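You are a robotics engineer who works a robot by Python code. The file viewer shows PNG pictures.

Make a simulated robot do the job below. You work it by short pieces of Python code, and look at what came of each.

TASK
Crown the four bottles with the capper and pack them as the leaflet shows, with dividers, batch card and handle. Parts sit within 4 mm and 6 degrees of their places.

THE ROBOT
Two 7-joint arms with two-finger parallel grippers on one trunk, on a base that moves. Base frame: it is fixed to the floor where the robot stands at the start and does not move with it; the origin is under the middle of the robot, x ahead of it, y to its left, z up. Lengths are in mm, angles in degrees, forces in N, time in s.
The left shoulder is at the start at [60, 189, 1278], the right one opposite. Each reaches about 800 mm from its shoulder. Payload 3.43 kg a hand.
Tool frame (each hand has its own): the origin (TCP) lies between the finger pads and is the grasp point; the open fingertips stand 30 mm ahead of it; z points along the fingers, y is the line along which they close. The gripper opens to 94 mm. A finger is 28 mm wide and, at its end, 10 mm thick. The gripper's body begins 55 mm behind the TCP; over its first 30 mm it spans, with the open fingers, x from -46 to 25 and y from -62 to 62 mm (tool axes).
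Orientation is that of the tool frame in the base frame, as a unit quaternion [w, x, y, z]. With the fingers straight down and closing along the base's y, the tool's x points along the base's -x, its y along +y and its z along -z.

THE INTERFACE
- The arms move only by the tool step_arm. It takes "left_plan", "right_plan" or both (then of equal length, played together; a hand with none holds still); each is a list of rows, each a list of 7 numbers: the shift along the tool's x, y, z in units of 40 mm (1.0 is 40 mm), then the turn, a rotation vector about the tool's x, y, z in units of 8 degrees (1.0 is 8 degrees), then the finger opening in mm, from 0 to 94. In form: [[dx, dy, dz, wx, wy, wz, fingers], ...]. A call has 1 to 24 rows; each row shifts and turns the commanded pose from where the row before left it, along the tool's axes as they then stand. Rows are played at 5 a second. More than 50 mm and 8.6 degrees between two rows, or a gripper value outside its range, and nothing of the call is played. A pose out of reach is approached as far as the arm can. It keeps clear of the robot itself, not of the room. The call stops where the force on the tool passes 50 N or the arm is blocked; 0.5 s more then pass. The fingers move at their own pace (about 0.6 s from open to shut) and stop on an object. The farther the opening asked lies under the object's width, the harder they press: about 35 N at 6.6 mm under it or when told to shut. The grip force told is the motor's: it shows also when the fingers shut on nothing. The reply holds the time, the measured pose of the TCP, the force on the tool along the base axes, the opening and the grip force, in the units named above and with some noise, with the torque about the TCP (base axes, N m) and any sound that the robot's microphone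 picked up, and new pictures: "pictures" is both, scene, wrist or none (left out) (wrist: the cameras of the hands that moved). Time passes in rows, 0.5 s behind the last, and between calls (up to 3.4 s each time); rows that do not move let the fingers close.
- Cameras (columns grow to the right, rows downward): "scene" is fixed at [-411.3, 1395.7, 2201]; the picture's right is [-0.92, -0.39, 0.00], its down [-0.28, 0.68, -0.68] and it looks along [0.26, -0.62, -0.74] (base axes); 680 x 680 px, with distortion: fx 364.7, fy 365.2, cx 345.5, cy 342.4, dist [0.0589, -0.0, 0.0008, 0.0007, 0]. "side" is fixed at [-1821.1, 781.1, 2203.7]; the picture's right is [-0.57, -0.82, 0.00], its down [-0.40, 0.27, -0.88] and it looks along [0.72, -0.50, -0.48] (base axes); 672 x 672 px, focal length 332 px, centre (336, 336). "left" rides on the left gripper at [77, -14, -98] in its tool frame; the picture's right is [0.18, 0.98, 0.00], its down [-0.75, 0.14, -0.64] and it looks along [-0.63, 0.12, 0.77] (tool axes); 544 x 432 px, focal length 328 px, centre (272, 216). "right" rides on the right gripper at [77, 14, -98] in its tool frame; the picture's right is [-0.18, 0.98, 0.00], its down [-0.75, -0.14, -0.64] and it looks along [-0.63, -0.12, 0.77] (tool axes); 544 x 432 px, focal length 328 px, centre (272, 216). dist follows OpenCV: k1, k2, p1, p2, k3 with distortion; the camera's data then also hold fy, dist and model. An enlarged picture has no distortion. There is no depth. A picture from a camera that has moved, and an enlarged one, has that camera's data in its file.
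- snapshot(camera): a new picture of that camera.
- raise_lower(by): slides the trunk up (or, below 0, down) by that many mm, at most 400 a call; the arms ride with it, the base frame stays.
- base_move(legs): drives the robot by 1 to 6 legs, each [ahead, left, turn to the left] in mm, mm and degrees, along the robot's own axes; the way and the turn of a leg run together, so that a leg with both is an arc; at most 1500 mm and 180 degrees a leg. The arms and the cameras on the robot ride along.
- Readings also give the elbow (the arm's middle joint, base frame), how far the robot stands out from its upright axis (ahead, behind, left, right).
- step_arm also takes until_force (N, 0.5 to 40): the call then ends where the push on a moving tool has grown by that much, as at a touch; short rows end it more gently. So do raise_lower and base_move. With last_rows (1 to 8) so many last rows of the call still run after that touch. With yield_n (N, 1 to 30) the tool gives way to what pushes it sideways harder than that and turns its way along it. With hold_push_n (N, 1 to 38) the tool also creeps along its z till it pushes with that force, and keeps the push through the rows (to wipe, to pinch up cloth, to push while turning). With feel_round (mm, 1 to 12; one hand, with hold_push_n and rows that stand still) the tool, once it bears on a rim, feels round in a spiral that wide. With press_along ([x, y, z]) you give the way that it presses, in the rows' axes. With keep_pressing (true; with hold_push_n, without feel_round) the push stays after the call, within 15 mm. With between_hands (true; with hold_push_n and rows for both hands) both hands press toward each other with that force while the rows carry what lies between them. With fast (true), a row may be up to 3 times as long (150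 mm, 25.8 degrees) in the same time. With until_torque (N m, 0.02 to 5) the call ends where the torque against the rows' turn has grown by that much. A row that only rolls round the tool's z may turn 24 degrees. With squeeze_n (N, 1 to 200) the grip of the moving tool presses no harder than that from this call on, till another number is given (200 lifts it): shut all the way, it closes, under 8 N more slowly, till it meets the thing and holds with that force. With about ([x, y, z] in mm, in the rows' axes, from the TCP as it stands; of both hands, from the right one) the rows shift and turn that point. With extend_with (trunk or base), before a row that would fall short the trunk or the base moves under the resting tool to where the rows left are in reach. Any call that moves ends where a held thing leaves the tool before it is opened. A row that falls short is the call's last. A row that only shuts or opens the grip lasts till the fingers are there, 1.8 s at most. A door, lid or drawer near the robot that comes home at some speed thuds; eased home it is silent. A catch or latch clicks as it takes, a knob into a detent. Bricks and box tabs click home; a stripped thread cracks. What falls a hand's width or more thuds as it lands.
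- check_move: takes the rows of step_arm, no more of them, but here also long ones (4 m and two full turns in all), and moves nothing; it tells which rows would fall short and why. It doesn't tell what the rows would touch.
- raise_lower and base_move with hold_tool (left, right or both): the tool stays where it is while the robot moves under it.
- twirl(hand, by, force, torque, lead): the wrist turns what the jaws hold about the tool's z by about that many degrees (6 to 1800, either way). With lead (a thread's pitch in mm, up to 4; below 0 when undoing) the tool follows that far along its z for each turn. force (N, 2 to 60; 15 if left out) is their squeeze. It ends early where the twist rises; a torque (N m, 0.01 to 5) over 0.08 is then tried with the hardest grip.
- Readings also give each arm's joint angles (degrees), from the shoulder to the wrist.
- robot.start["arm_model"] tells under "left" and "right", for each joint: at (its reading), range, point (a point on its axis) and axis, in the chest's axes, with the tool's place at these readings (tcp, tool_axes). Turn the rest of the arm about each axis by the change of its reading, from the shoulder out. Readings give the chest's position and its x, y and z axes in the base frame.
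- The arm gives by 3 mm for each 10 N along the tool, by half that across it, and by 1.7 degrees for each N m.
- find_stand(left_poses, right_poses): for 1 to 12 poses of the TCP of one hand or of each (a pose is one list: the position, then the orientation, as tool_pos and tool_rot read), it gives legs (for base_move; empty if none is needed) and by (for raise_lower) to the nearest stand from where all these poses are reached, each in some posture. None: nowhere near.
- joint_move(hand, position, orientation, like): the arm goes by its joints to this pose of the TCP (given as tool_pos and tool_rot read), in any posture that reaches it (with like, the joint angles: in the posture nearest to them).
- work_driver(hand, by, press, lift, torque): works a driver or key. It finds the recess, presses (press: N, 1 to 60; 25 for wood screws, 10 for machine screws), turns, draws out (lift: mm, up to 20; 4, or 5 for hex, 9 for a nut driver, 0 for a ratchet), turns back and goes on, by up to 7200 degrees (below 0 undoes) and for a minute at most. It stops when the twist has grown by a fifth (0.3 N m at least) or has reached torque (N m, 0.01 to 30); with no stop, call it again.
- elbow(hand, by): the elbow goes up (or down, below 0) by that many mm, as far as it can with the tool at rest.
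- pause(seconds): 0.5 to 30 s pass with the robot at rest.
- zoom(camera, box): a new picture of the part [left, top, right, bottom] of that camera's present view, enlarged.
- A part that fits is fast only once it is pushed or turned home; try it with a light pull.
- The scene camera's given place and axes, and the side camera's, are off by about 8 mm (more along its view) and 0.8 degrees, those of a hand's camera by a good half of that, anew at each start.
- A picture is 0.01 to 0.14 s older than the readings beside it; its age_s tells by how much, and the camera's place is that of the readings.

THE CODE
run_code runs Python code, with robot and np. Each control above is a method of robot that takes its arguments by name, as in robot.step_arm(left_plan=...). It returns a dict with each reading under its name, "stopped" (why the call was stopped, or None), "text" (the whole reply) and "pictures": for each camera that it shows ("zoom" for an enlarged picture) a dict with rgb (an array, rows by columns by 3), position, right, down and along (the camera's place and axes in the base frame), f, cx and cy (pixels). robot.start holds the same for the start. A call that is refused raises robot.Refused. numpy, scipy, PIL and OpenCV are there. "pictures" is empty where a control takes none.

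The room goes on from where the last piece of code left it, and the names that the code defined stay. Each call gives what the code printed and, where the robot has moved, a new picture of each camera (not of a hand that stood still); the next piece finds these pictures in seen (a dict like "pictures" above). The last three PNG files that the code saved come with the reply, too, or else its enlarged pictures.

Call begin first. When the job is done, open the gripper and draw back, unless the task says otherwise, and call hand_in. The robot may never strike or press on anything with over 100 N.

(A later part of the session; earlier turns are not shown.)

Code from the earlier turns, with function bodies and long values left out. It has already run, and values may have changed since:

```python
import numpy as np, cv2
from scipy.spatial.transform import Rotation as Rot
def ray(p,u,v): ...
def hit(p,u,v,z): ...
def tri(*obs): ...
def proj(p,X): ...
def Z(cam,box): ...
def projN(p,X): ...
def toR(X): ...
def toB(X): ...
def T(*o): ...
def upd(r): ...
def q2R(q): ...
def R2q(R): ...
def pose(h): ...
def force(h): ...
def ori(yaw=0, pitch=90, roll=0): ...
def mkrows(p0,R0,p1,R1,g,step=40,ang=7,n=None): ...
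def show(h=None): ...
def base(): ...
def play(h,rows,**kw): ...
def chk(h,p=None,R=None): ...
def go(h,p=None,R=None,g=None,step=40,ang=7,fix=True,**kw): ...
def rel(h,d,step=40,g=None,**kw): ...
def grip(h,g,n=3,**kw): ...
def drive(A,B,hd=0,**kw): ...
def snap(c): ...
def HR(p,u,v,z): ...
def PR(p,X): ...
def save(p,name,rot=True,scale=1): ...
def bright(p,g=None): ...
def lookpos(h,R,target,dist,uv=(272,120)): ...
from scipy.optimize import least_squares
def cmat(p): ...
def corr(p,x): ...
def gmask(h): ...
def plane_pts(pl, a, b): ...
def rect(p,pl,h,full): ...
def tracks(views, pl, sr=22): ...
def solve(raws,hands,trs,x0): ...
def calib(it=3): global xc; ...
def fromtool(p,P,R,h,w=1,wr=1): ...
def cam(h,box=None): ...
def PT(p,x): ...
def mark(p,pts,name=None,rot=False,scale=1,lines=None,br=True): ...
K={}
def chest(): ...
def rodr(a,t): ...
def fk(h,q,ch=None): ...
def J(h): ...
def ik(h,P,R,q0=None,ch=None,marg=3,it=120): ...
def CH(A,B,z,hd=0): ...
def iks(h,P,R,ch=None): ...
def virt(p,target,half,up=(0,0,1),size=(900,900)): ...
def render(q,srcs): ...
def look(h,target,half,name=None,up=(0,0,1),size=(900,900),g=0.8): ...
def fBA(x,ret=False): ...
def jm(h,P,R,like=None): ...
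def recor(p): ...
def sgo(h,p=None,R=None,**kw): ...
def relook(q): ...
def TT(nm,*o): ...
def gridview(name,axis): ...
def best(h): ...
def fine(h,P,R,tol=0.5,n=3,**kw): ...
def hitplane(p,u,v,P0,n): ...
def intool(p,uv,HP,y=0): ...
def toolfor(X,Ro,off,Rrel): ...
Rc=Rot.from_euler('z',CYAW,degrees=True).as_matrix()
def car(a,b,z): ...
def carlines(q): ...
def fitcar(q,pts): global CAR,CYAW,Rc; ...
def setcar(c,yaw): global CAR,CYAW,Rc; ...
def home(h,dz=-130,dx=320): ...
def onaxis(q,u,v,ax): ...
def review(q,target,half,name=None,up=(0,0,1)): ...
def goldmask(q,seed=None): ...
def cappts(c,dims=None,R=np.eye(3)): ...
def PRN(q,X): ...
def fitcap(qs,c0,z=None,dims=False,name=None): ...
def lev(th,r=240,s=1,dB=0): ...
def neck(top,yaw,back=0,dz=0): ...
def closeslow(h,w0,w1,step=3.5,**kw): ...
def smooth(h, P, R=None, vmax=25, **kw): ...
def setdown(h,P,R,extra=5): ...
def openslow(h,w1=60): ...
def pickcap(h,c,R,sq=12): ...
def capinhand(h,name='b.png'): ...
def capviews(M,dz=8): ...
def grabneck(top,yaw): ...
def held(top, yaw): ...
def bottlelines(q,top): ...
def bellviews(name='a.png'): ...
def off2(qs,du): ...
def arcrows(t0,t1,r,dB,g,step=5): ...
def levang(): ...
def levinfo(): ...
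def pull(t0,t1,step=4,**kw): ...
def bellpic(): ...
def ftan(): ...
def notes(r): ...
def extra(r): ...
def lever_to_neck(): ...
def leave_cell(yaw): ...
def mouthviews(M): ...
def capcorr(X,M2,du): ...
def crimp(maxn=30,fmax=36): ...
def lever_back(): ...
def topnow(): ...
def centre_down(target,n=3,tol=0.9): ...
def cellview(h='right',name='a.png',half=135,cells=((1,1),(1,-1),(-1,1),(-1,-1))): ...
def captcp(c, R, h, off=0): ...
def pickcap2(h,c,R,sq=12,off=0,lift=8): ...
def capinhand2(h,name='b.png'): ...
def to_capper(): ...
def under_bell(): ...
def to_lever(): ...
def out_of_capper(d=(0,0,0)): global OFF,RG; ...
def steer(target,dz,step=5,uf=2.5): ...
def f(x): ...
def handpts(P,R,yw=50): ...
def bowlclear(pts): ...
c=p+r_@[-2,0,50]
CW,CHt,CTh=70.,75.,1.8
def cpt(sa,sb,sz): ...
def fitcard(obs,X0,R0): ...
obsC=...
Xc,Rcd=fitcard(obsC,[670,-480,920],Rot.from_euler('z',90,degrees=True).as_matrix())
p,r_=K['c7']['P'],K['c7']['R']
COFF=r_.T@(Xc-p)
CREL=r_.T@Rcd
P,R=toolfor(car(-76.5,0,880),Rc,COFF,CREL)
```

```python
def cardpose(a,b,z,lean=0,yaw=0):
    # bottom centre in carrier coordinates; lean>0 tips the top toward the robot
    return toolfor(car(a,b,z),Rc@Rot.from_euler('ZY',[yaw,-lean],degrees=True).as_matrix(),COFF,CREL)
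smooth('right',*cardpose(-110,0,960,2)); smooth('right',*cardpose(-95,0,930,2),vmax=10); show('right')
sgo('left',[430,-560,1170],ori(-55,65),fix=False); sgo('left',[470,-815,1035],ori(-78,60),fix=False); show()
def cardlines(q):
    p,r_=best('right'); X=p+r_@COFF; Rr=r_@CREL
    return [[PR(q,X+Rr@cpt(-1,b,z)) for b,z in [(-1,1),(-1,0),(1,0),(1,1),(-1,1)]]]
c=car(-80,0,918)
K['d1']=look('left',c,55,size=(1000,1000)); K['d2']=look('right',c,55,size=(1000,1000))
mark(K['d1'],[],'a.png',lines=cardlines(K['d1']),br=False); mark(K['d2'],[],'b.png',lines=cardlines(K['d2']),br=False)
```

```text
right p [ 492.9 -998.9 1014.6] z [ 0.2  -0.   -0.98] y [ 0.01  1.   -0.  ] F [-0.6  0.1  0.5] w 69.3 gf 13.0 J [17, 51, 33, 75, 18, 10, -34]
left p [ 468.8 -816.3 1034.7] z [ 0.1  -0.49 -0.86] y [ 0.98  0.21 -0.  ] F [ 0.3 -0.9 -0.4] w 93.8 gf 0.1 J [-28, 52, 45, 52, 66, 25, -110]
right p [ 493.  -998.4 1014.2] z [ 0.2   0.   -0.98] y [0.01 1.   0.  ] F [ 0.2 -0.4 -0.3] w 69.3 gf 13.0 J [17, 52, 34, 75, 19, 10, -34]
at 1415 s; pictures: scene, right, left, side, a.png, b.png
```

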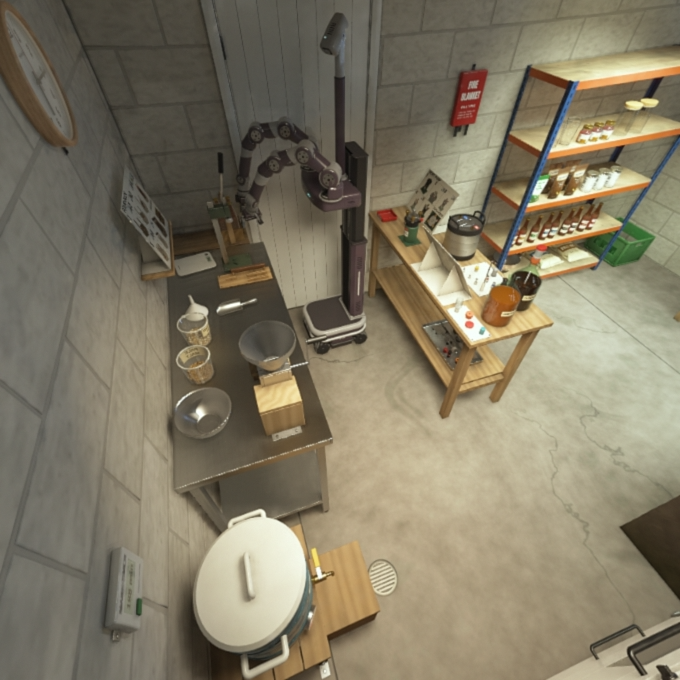

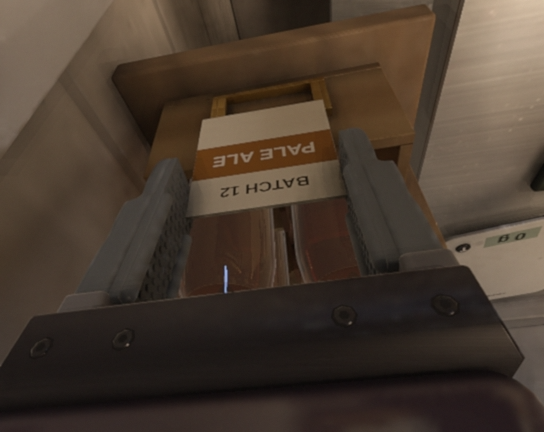

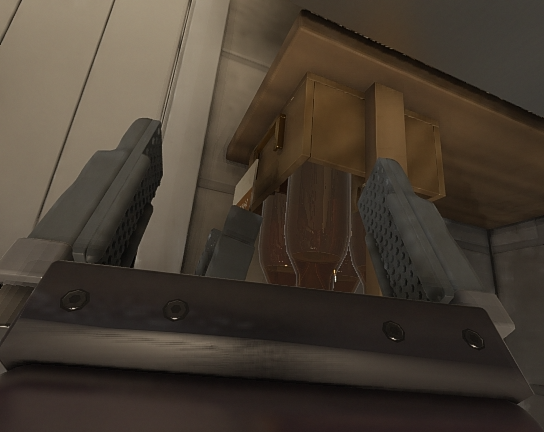

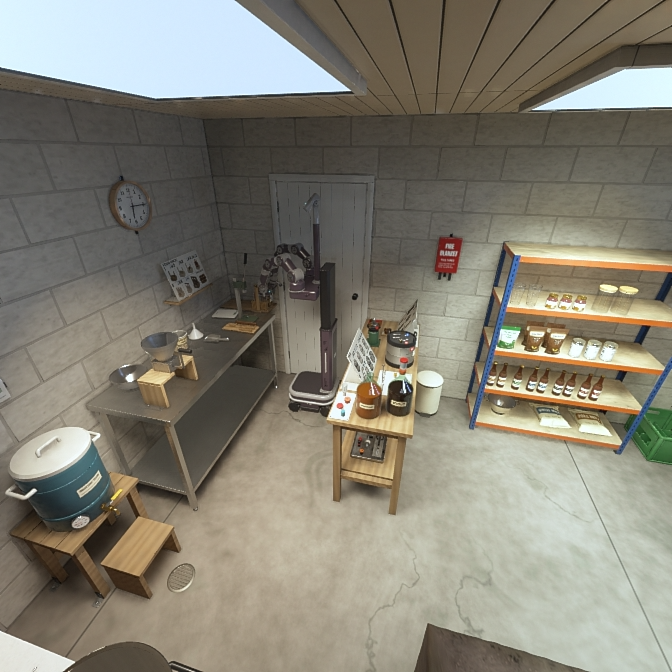

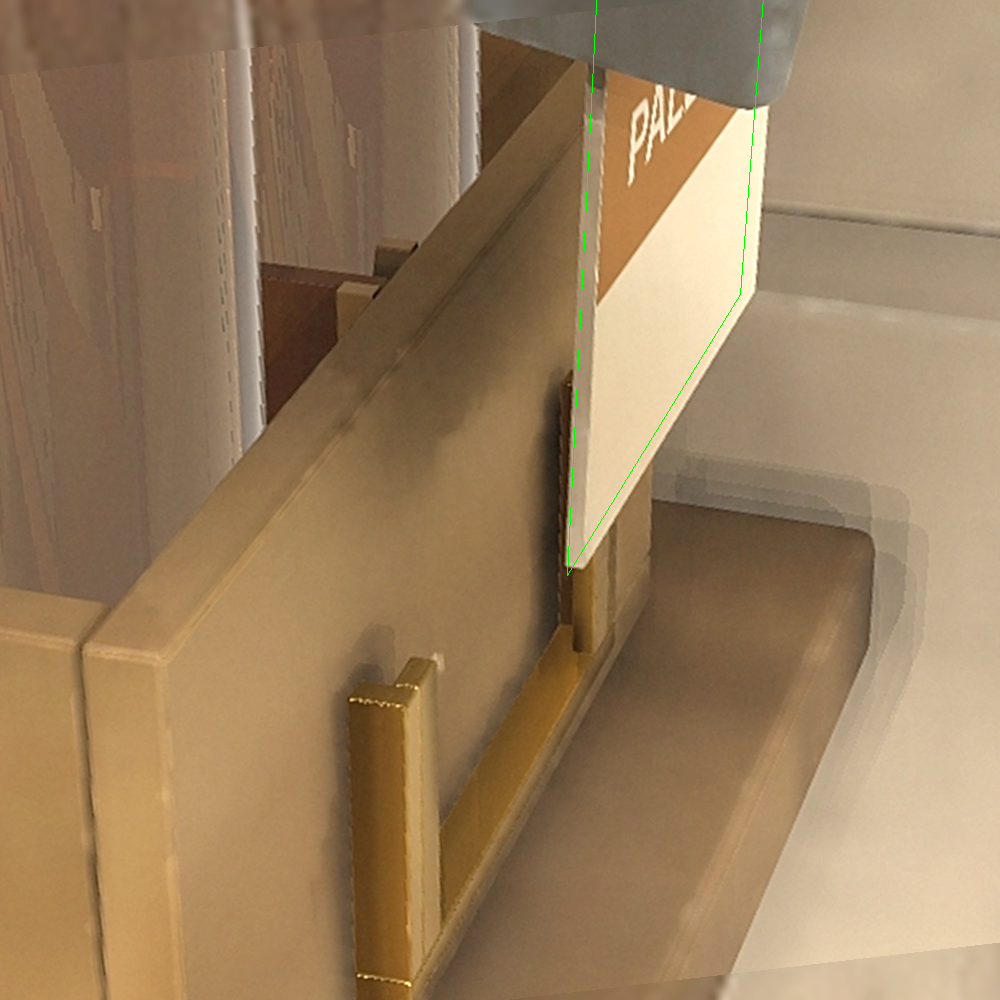

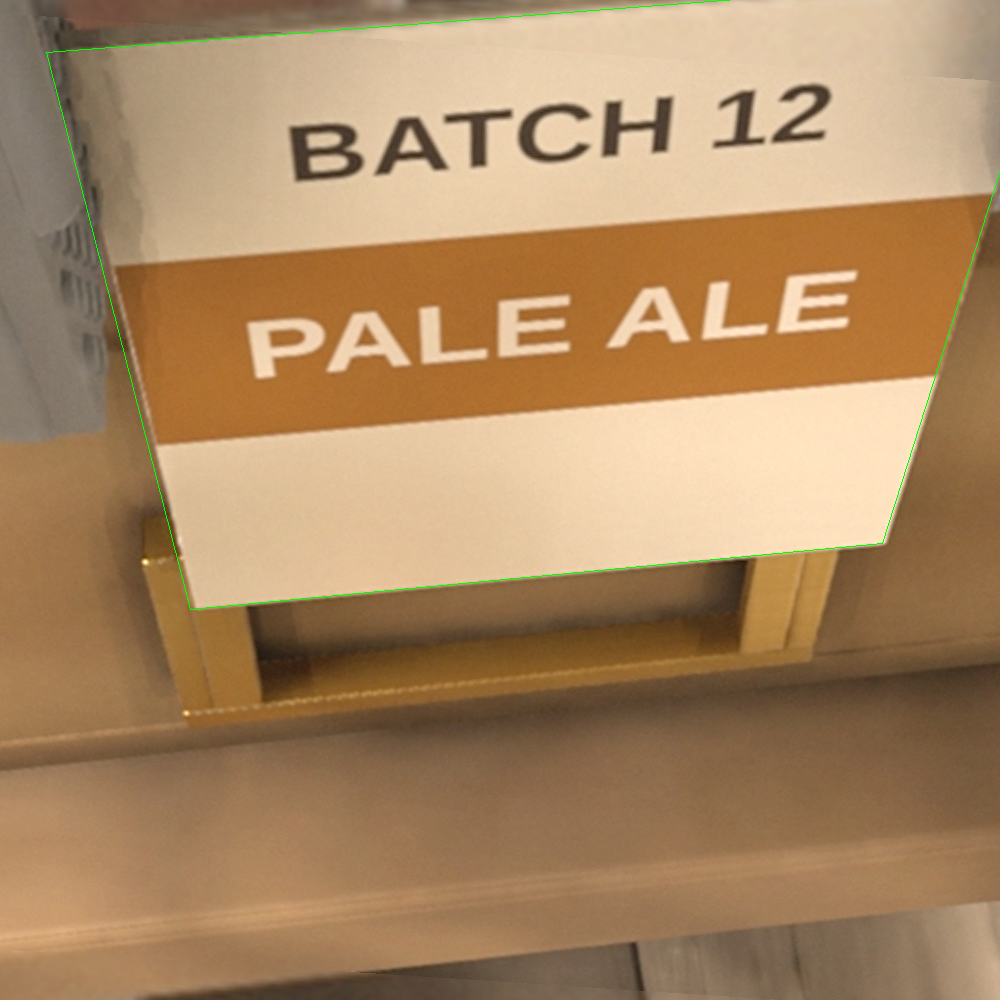

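```python
hL=TT('hL top',('d1',405,706),('d2',146,561))
fL=TT('fL',('d1',411,981),('d2',186,713))
fR=TT('fR',('d1',611,640),('d2',813,645))
wL=TT('L wall outer top',('d1',349,700),('d2',146,518))
cL=TT('cardL',('d1',584,569),('d2',192,609))
cR=TT('cardR',('d1',754,292),('d2',886,543))
print('yaw holder',np.degrees(np.arctan2(-(fL-fR)[0],(fL-fR)[1])),'card',np.degrees(np.arctan2(-(cL-cR)[0],(cL-cR)[1])))
for nm,uv in [('wall outer',(349,700)),('front outer',(405,706)),('wall inner',(356,683)),('inner corner',(395,686)),('lip back tip',(411,657)),('lip front tip',(436,659))]:
    print(nm,HR(K['d1'],*uv,hL[2]).round(1))
p,r_=best('right'); print(p+r_@COFF,(cL+cR)/2)
```

```text
hL top [ 517.9 -957.6  915.2] [0.4 0.4]
fL [ 517.7 -957.6  881.5] [0.4 0.4]
fR [  518.6 -1036.9   878.6] [1.2 1.2]
L wall outer top [ 523.8 -957.7  914.8] [0.5 0.5]
cardL [ 501.4 -964.   930.3] [0.5 0.5]
cardR [  500.7 -1033.7   930.1] [0.5 0.5]
yaw holder 0.6368572136080766 card -0.5268952135472649
wall outer [ 523.1 -956.7  915.2]
front outer [ 517.4 -957.2  915.2]
wall inner [ 523.5 -959.9  915.2]
inner corner [ 519.6 -960.6  915.2]
lip back tip [ 519.9 -966.4  915.2]
lip front tip [ 517.3 -966.8  915.2]
[ 503.11 -998.74  929.21] [ 501.04 -998.84  930.19]
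at 1415 s; pictures: none, as the robot has not moved
```

```python
def cardnow():
    p,r_=best('right'); return p+r_@COFF
def cardgo(t,step=3,uf=2):
    r=rel('right',np.array(t)-cardnow(),step=step,until_force=uf); print('card',cardnow().round(1),force('right').round(1)); return r
def cardviews(z=916,half=48):
    c=np.array([522,-997.5,z]); K['d1']=look('left',c+[0,12,0],half-12,size=(800,800)); K['d2']=look('right',c,half,size=(900,800))
    save(np.hstack([K['d1']['rgb'],K['d2']['rgb']]),'a.png',False)
cardgo([518,-997.5,924]); cardgo([522.3,-997.5,919.5],1.5)
cardviews()
```

```text
card [ 518.9 -996.5  924.4] [ 0.3 -0.1  0.5]
card [ 522.5 -996.3  919.3] [-0.6 -0.1  0. ]
at 1418 s; pictures: scene, right, side, a.png
```

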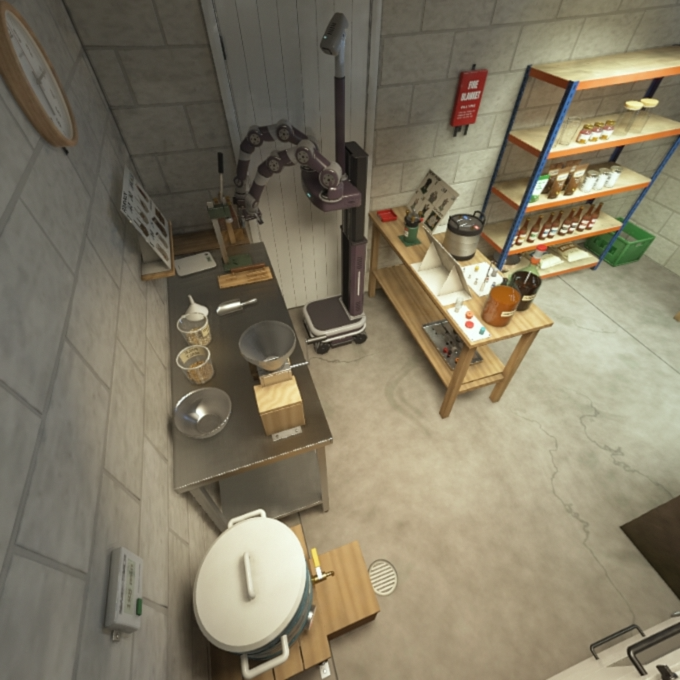

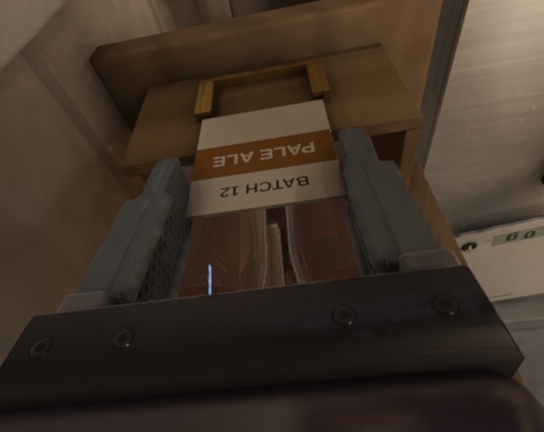

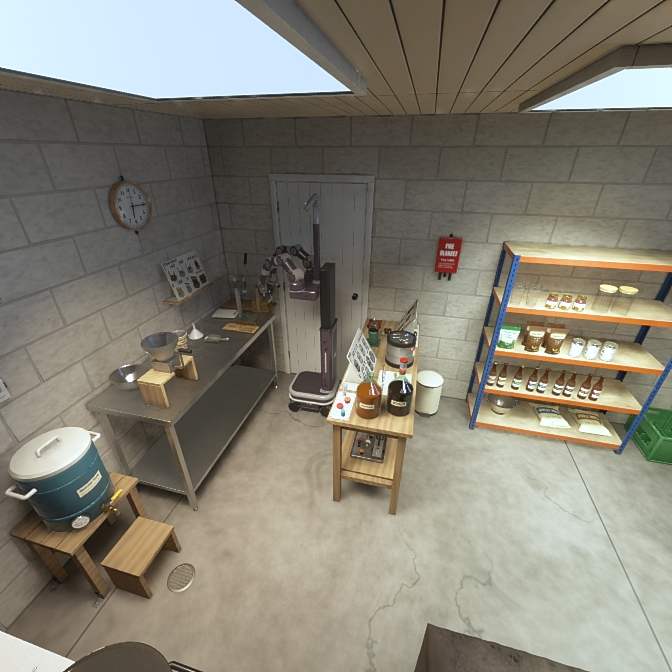

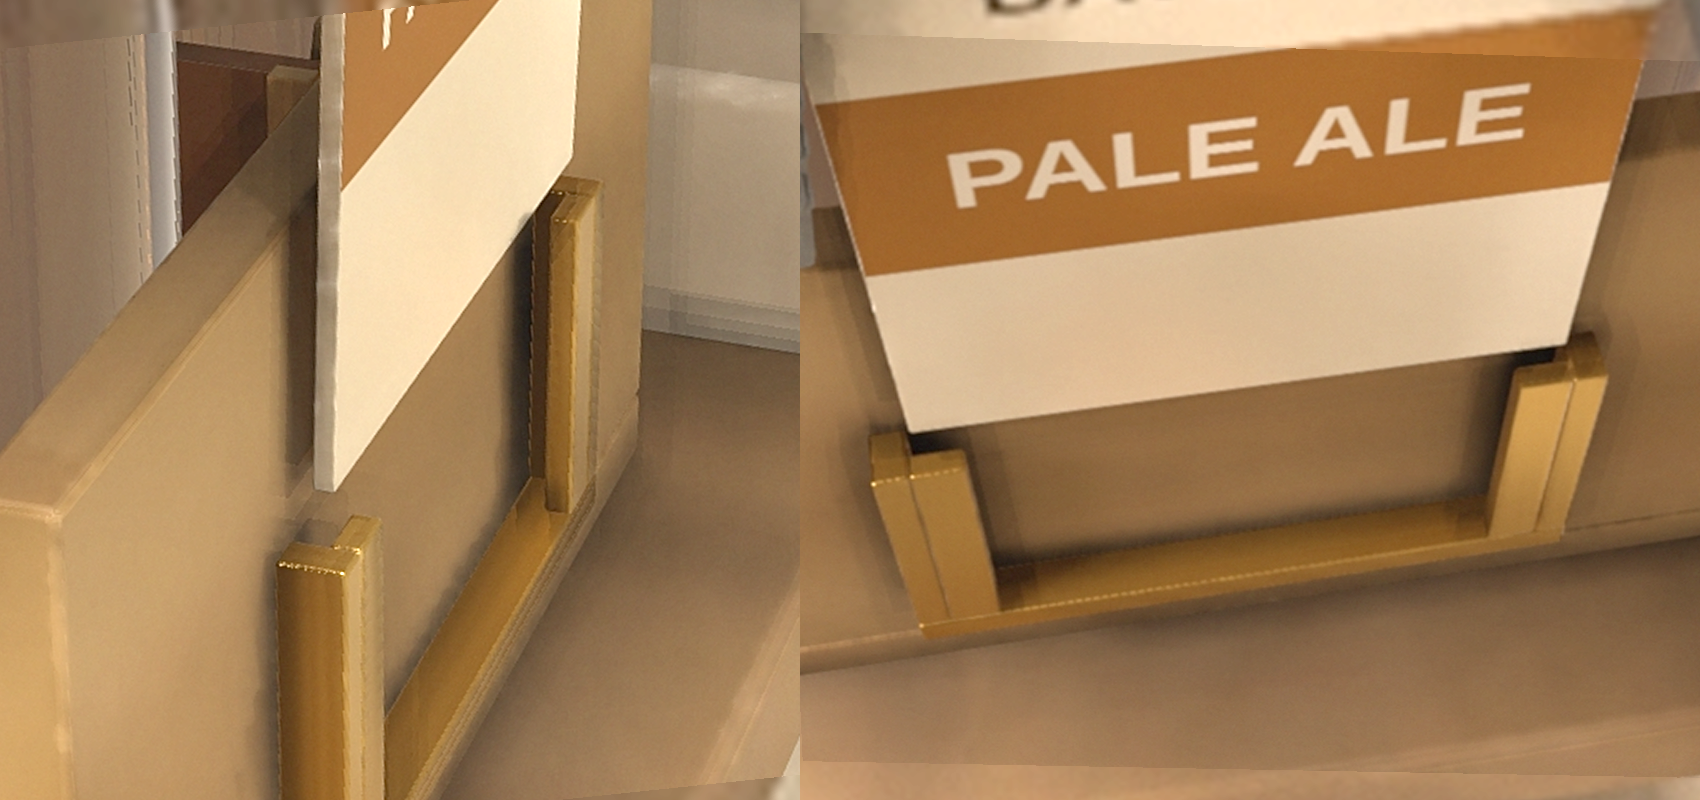

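```python
cL=TT('cardL',('d1',334,491),('d2',110,432)); iL=TT('L inner',('d1',331,548),('d2',111,454))
cR=TT('cardR',('d1',573,158),('d2',768,342)); iR=TT('R inner',('d1',574,194),('d2',765,362))
print(cL-iL,cR-iR)
```

```text
cardL [ 520.6 -961.9  920.4] [0.7 0.7]
L inner [ 520.9 -961.3  915.3] [0.9 0.9]
cardR [  519.8 -1031.3   920.3] [0.8 0.8]
R inner [  519.7 -1031.6   916.2] [0.9 0.9]
[-0.29 -0.63  5.14] [0.03 0.26 4.02]
at 1418 s; pictures: none, as the robot has not moved
```

```python
C0=cardnow()
r=rel('right',[0.9,0,-2],step=1,until_force=2); print(cardnow()-C0,force('right'))
cardviews()
```

```text
[-0.84 -1.75 -0.9 ] [0.06 0.22 0.  ]
at 1419 s; pictures: scene, side, a.png
```

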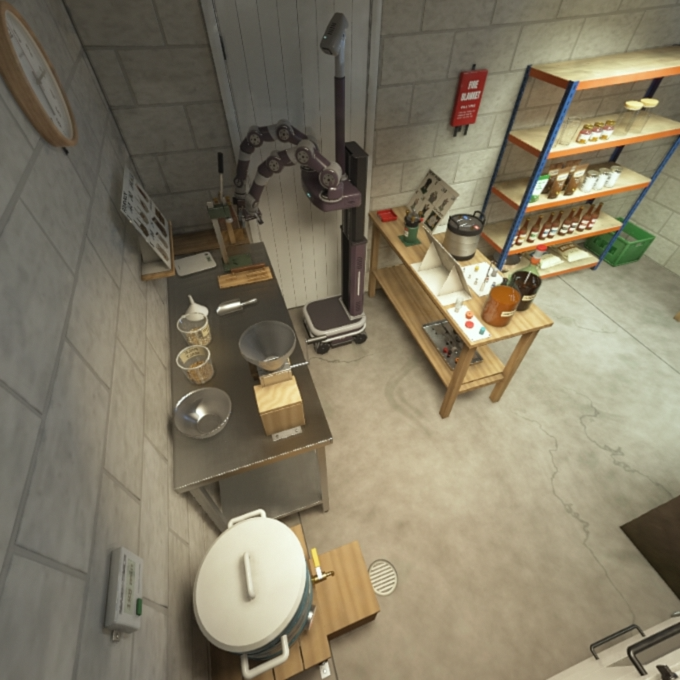

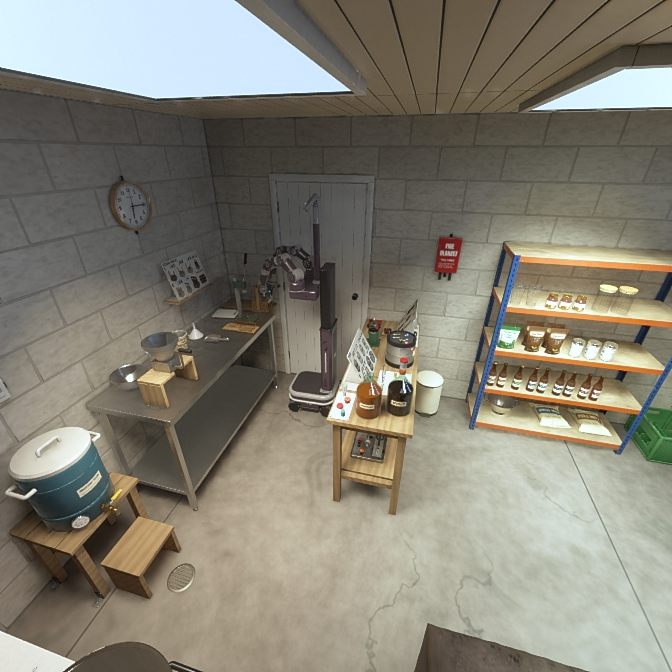

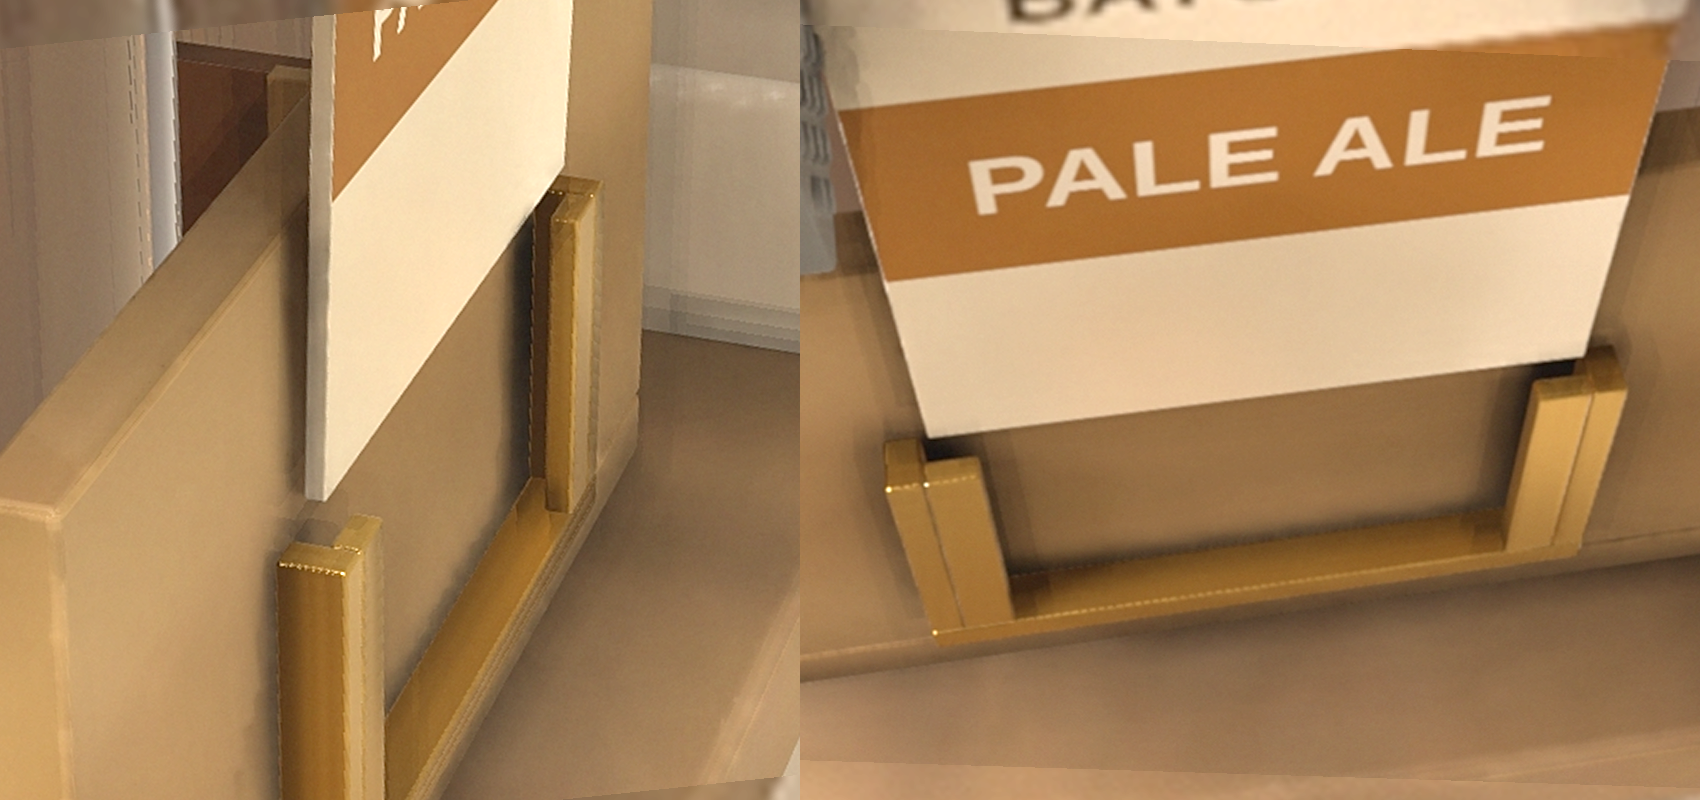

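```python
r=rel('right',[0,0.3,-1.5],step=1,until_force=2)
r=rel('right',[0,0,-9],step=1.2,until_force=2.5); print(cardnow(),force('right'))
cardviews()
```

```text
[ 522.45 -996.5   908.07] [ 2.07 -1.73  0.3 ]
at 1422 s; pictures: scene, right, side, a.png
```

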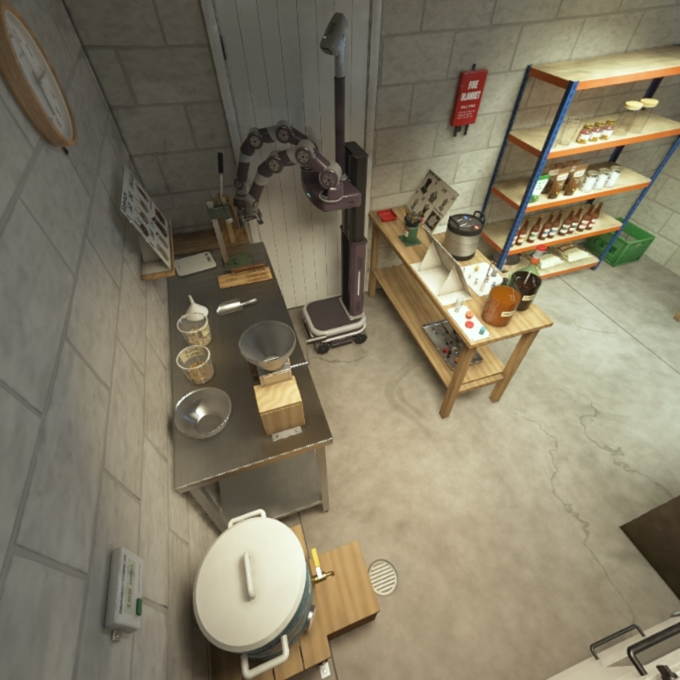

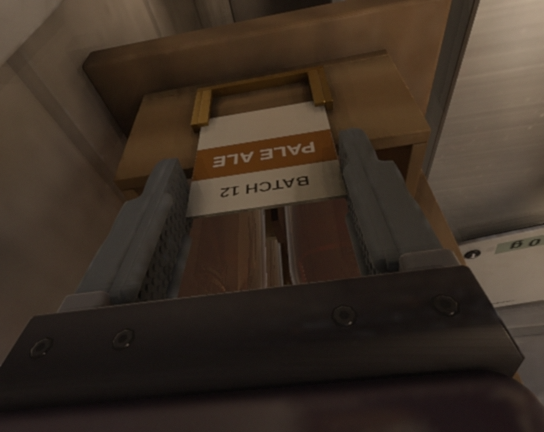

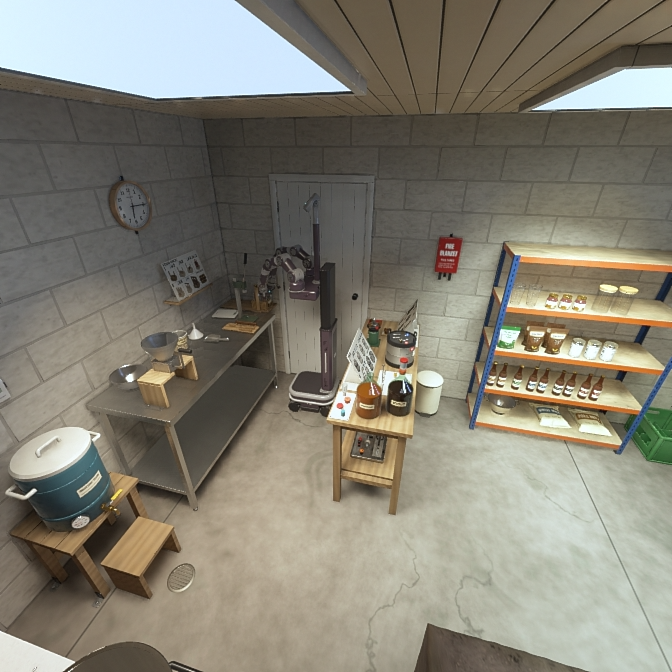

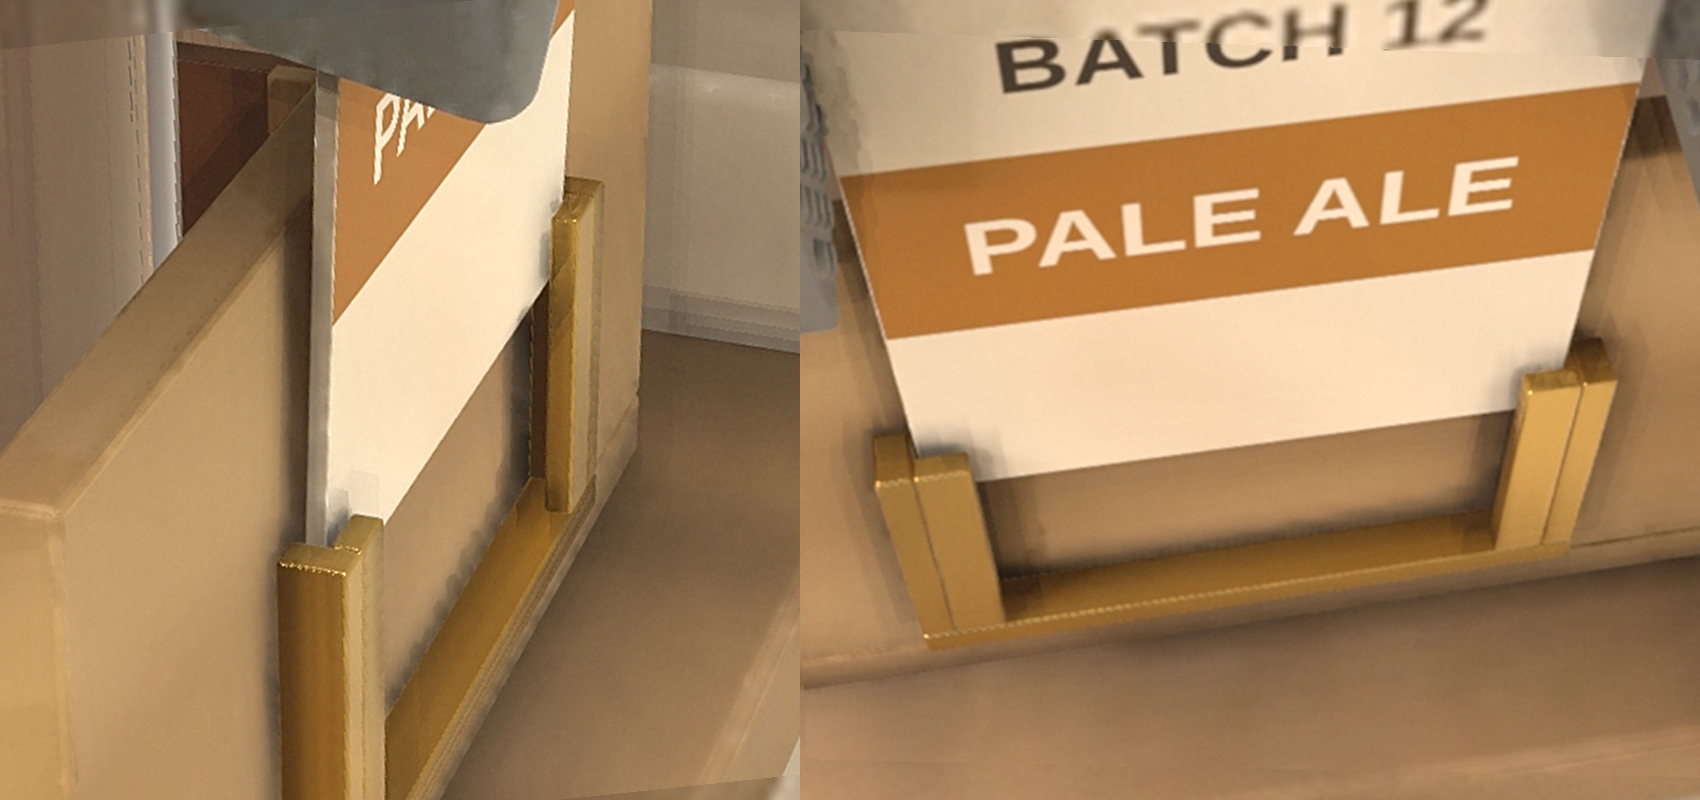

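```python
r=rel('right',[0.3,-0.3,-17],step=1.7,until_force=3); print(cardnow(),force('right'))
q=look('left',[525,-975,935],50,'b.png',size=(800,800))
cardviews(905,55)
```

```text
[ 522.78 -997.03  890.65] [ 1.43 -0.21 -0.2 ]
at 1425 s; pictures: scene, right, side, b.png, a.png
```

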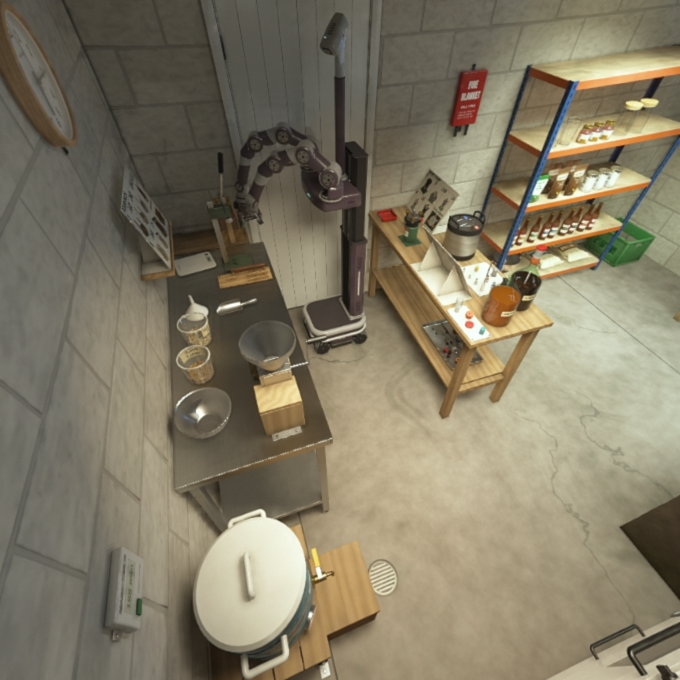

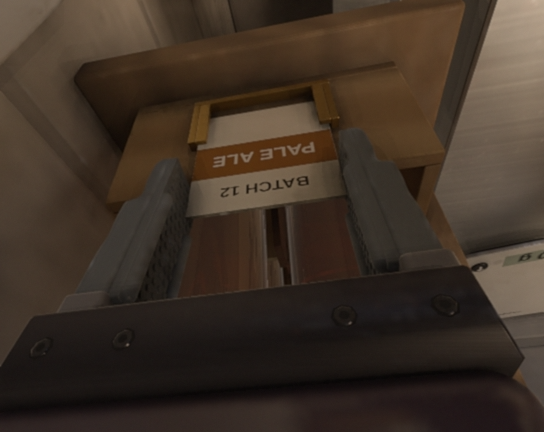

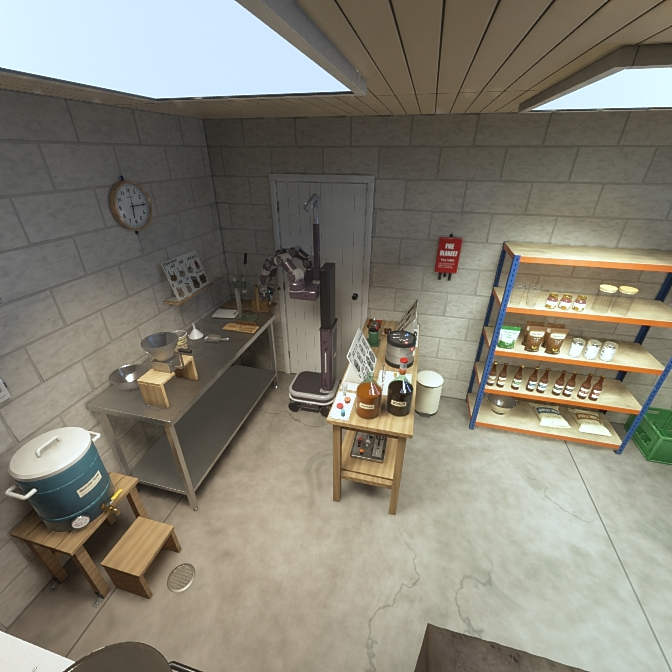

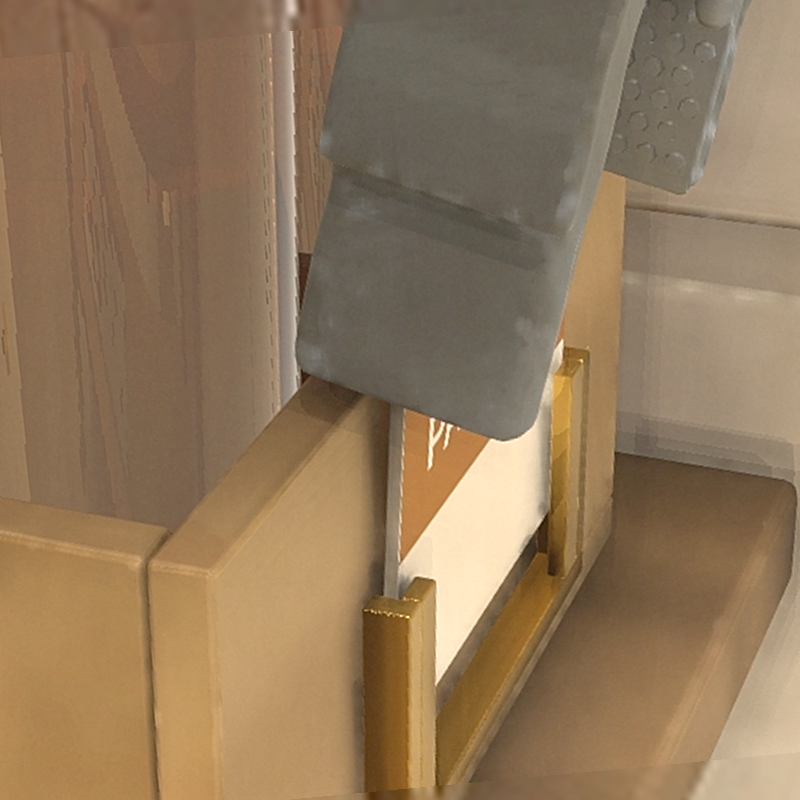

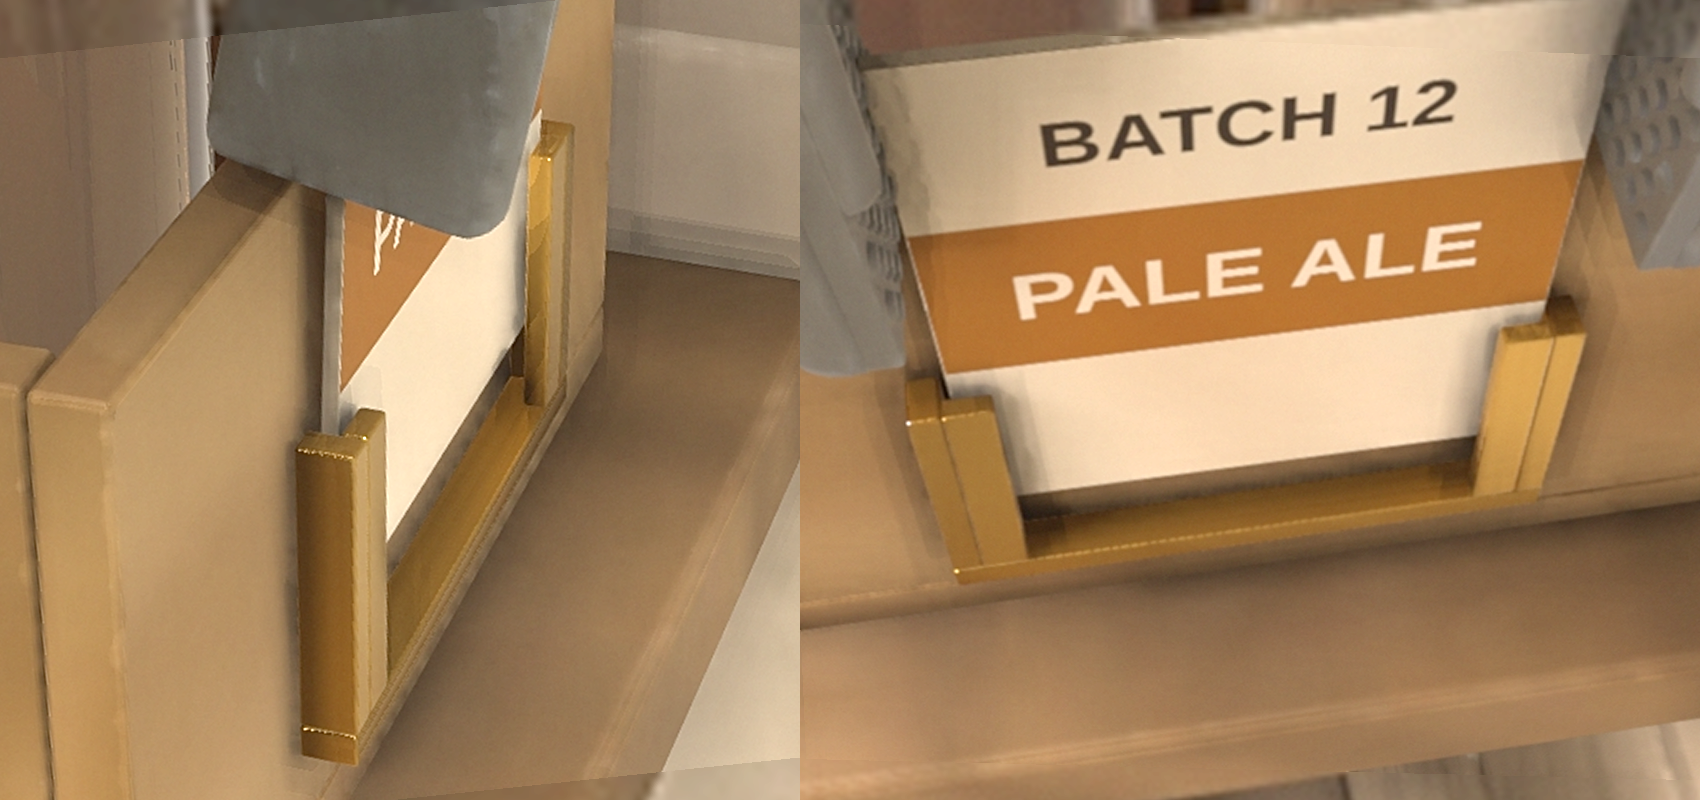

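```python
r=rel('right',[0,0,-1.5],step=0.75,until_force=2)
openslow('right',82); grip('right',82,1,squeeze_n=200)
r=rel('right',[-12,0,6],step=3,until_force=3); r=rel('right',[-30,0,25],step=10); show('right')
cardviews(912,58)
```

```text
right p [ 470.5 -995.4 1007.8] z [ 0.2   0.   -0.98] y [-0.  1.  0.] F [-0.   0.4 -0.2] w 81.4 gf 0.0 J [17, 46, 44, 73, 27, 7, -43]
at 1430 s; pictures: scene, right, side, a.png
```

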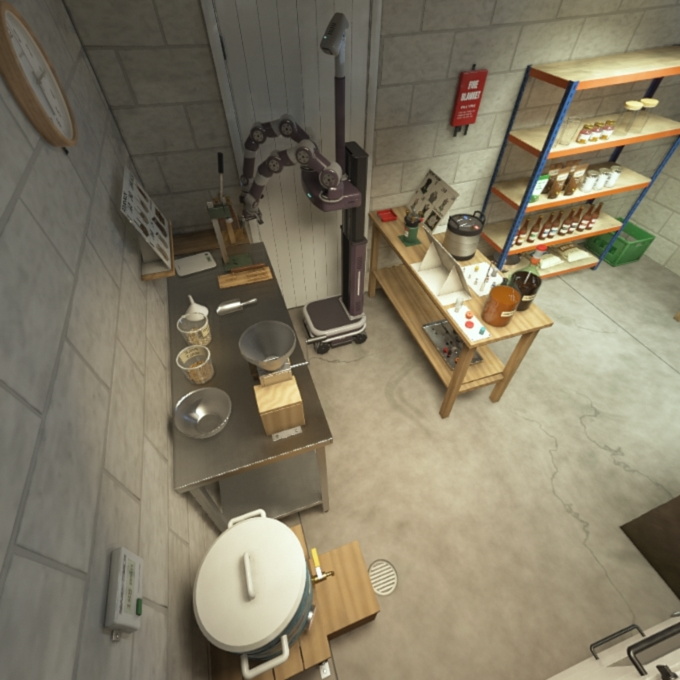

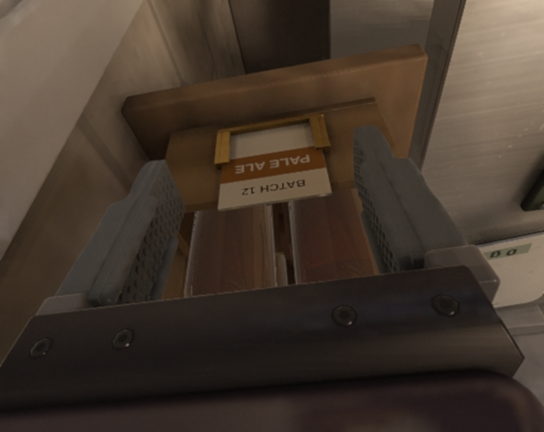

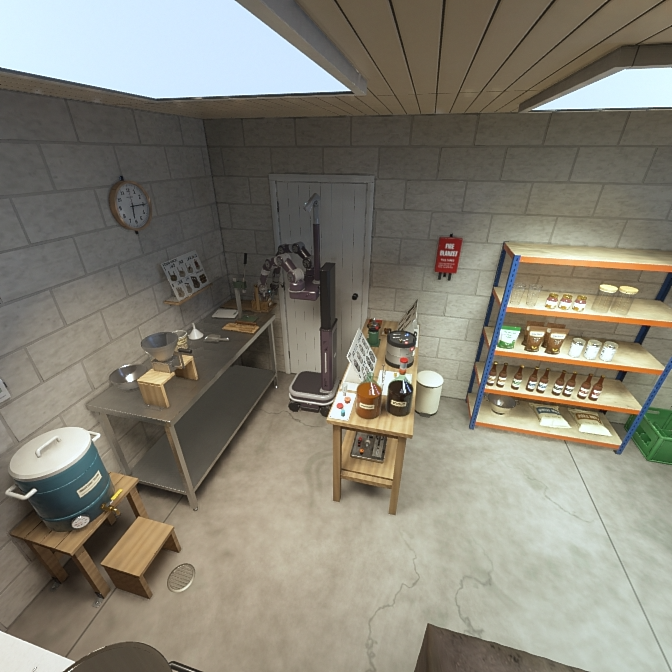

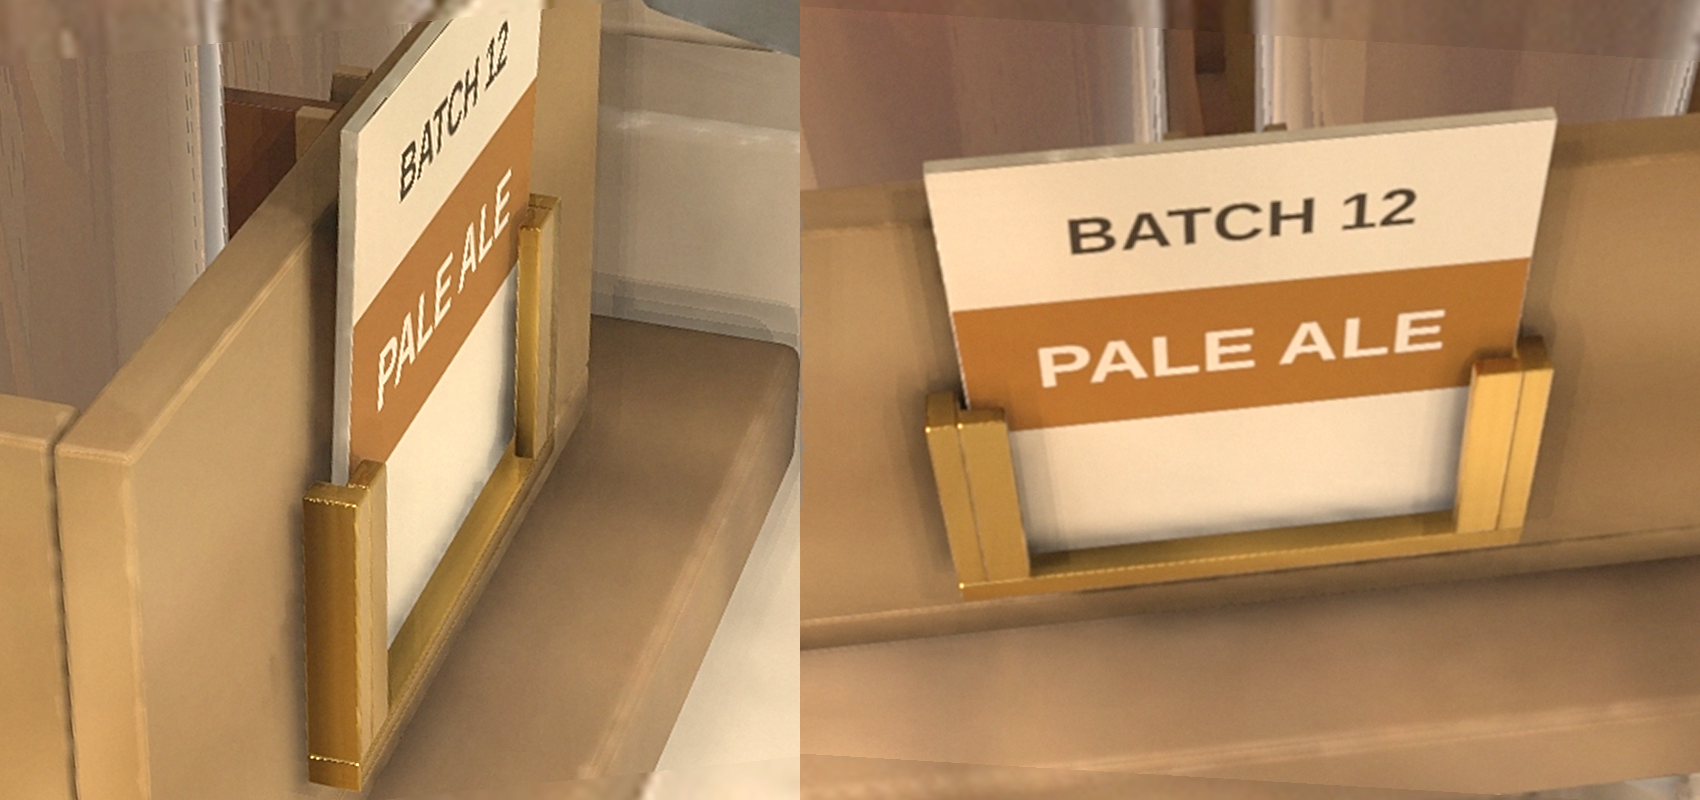

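```python
sgo('left',[450,-770,1170],ori(-62,65),fix=False)
sgo('right',[450,-985,1130],ori(0,80),fix=False); sgo('right',[490,-985,1200],ori(0,76),fix=False,g=94); show()
SL=car(0,91,1109); SR=car(0,-91,1109)
for h in ('left','right'):
    K[h+'SL']=look(h,SL,25,size=(600,600)); K[h+'SR']=look(h,SR,25,size=(600,600))
save(np.vstack([np.hstack([mark(K[h+s],[(300,300)],br=False) for s in ('SL','SR')]) for h in ('left','right')]),'a.png',False)
K['cv']=cellview('right','b.png')
```

```text
left p [ 454.1 -768.8 1171. ] z [ 0.2  -0.37 -0.91] y [0.89 0.46 0.01] F [ 0.2 -0.4 -0.1] w 93.8 gf 0.2 J [-28, 27, 36, 84, 50, 18, -82]
right p [ 491.2 -982.8 1199.9] z [ 0.24 -0.01 -0.97] y [ 0.    1.   -0.01] F [ 0.2 -0.1  0.4] w 94.0 gf 0.1 J [15, 24, 26, 93, 8, 23, -21]
at 1433 s; pictures: scene, right, left, side, a.png, b.png
```

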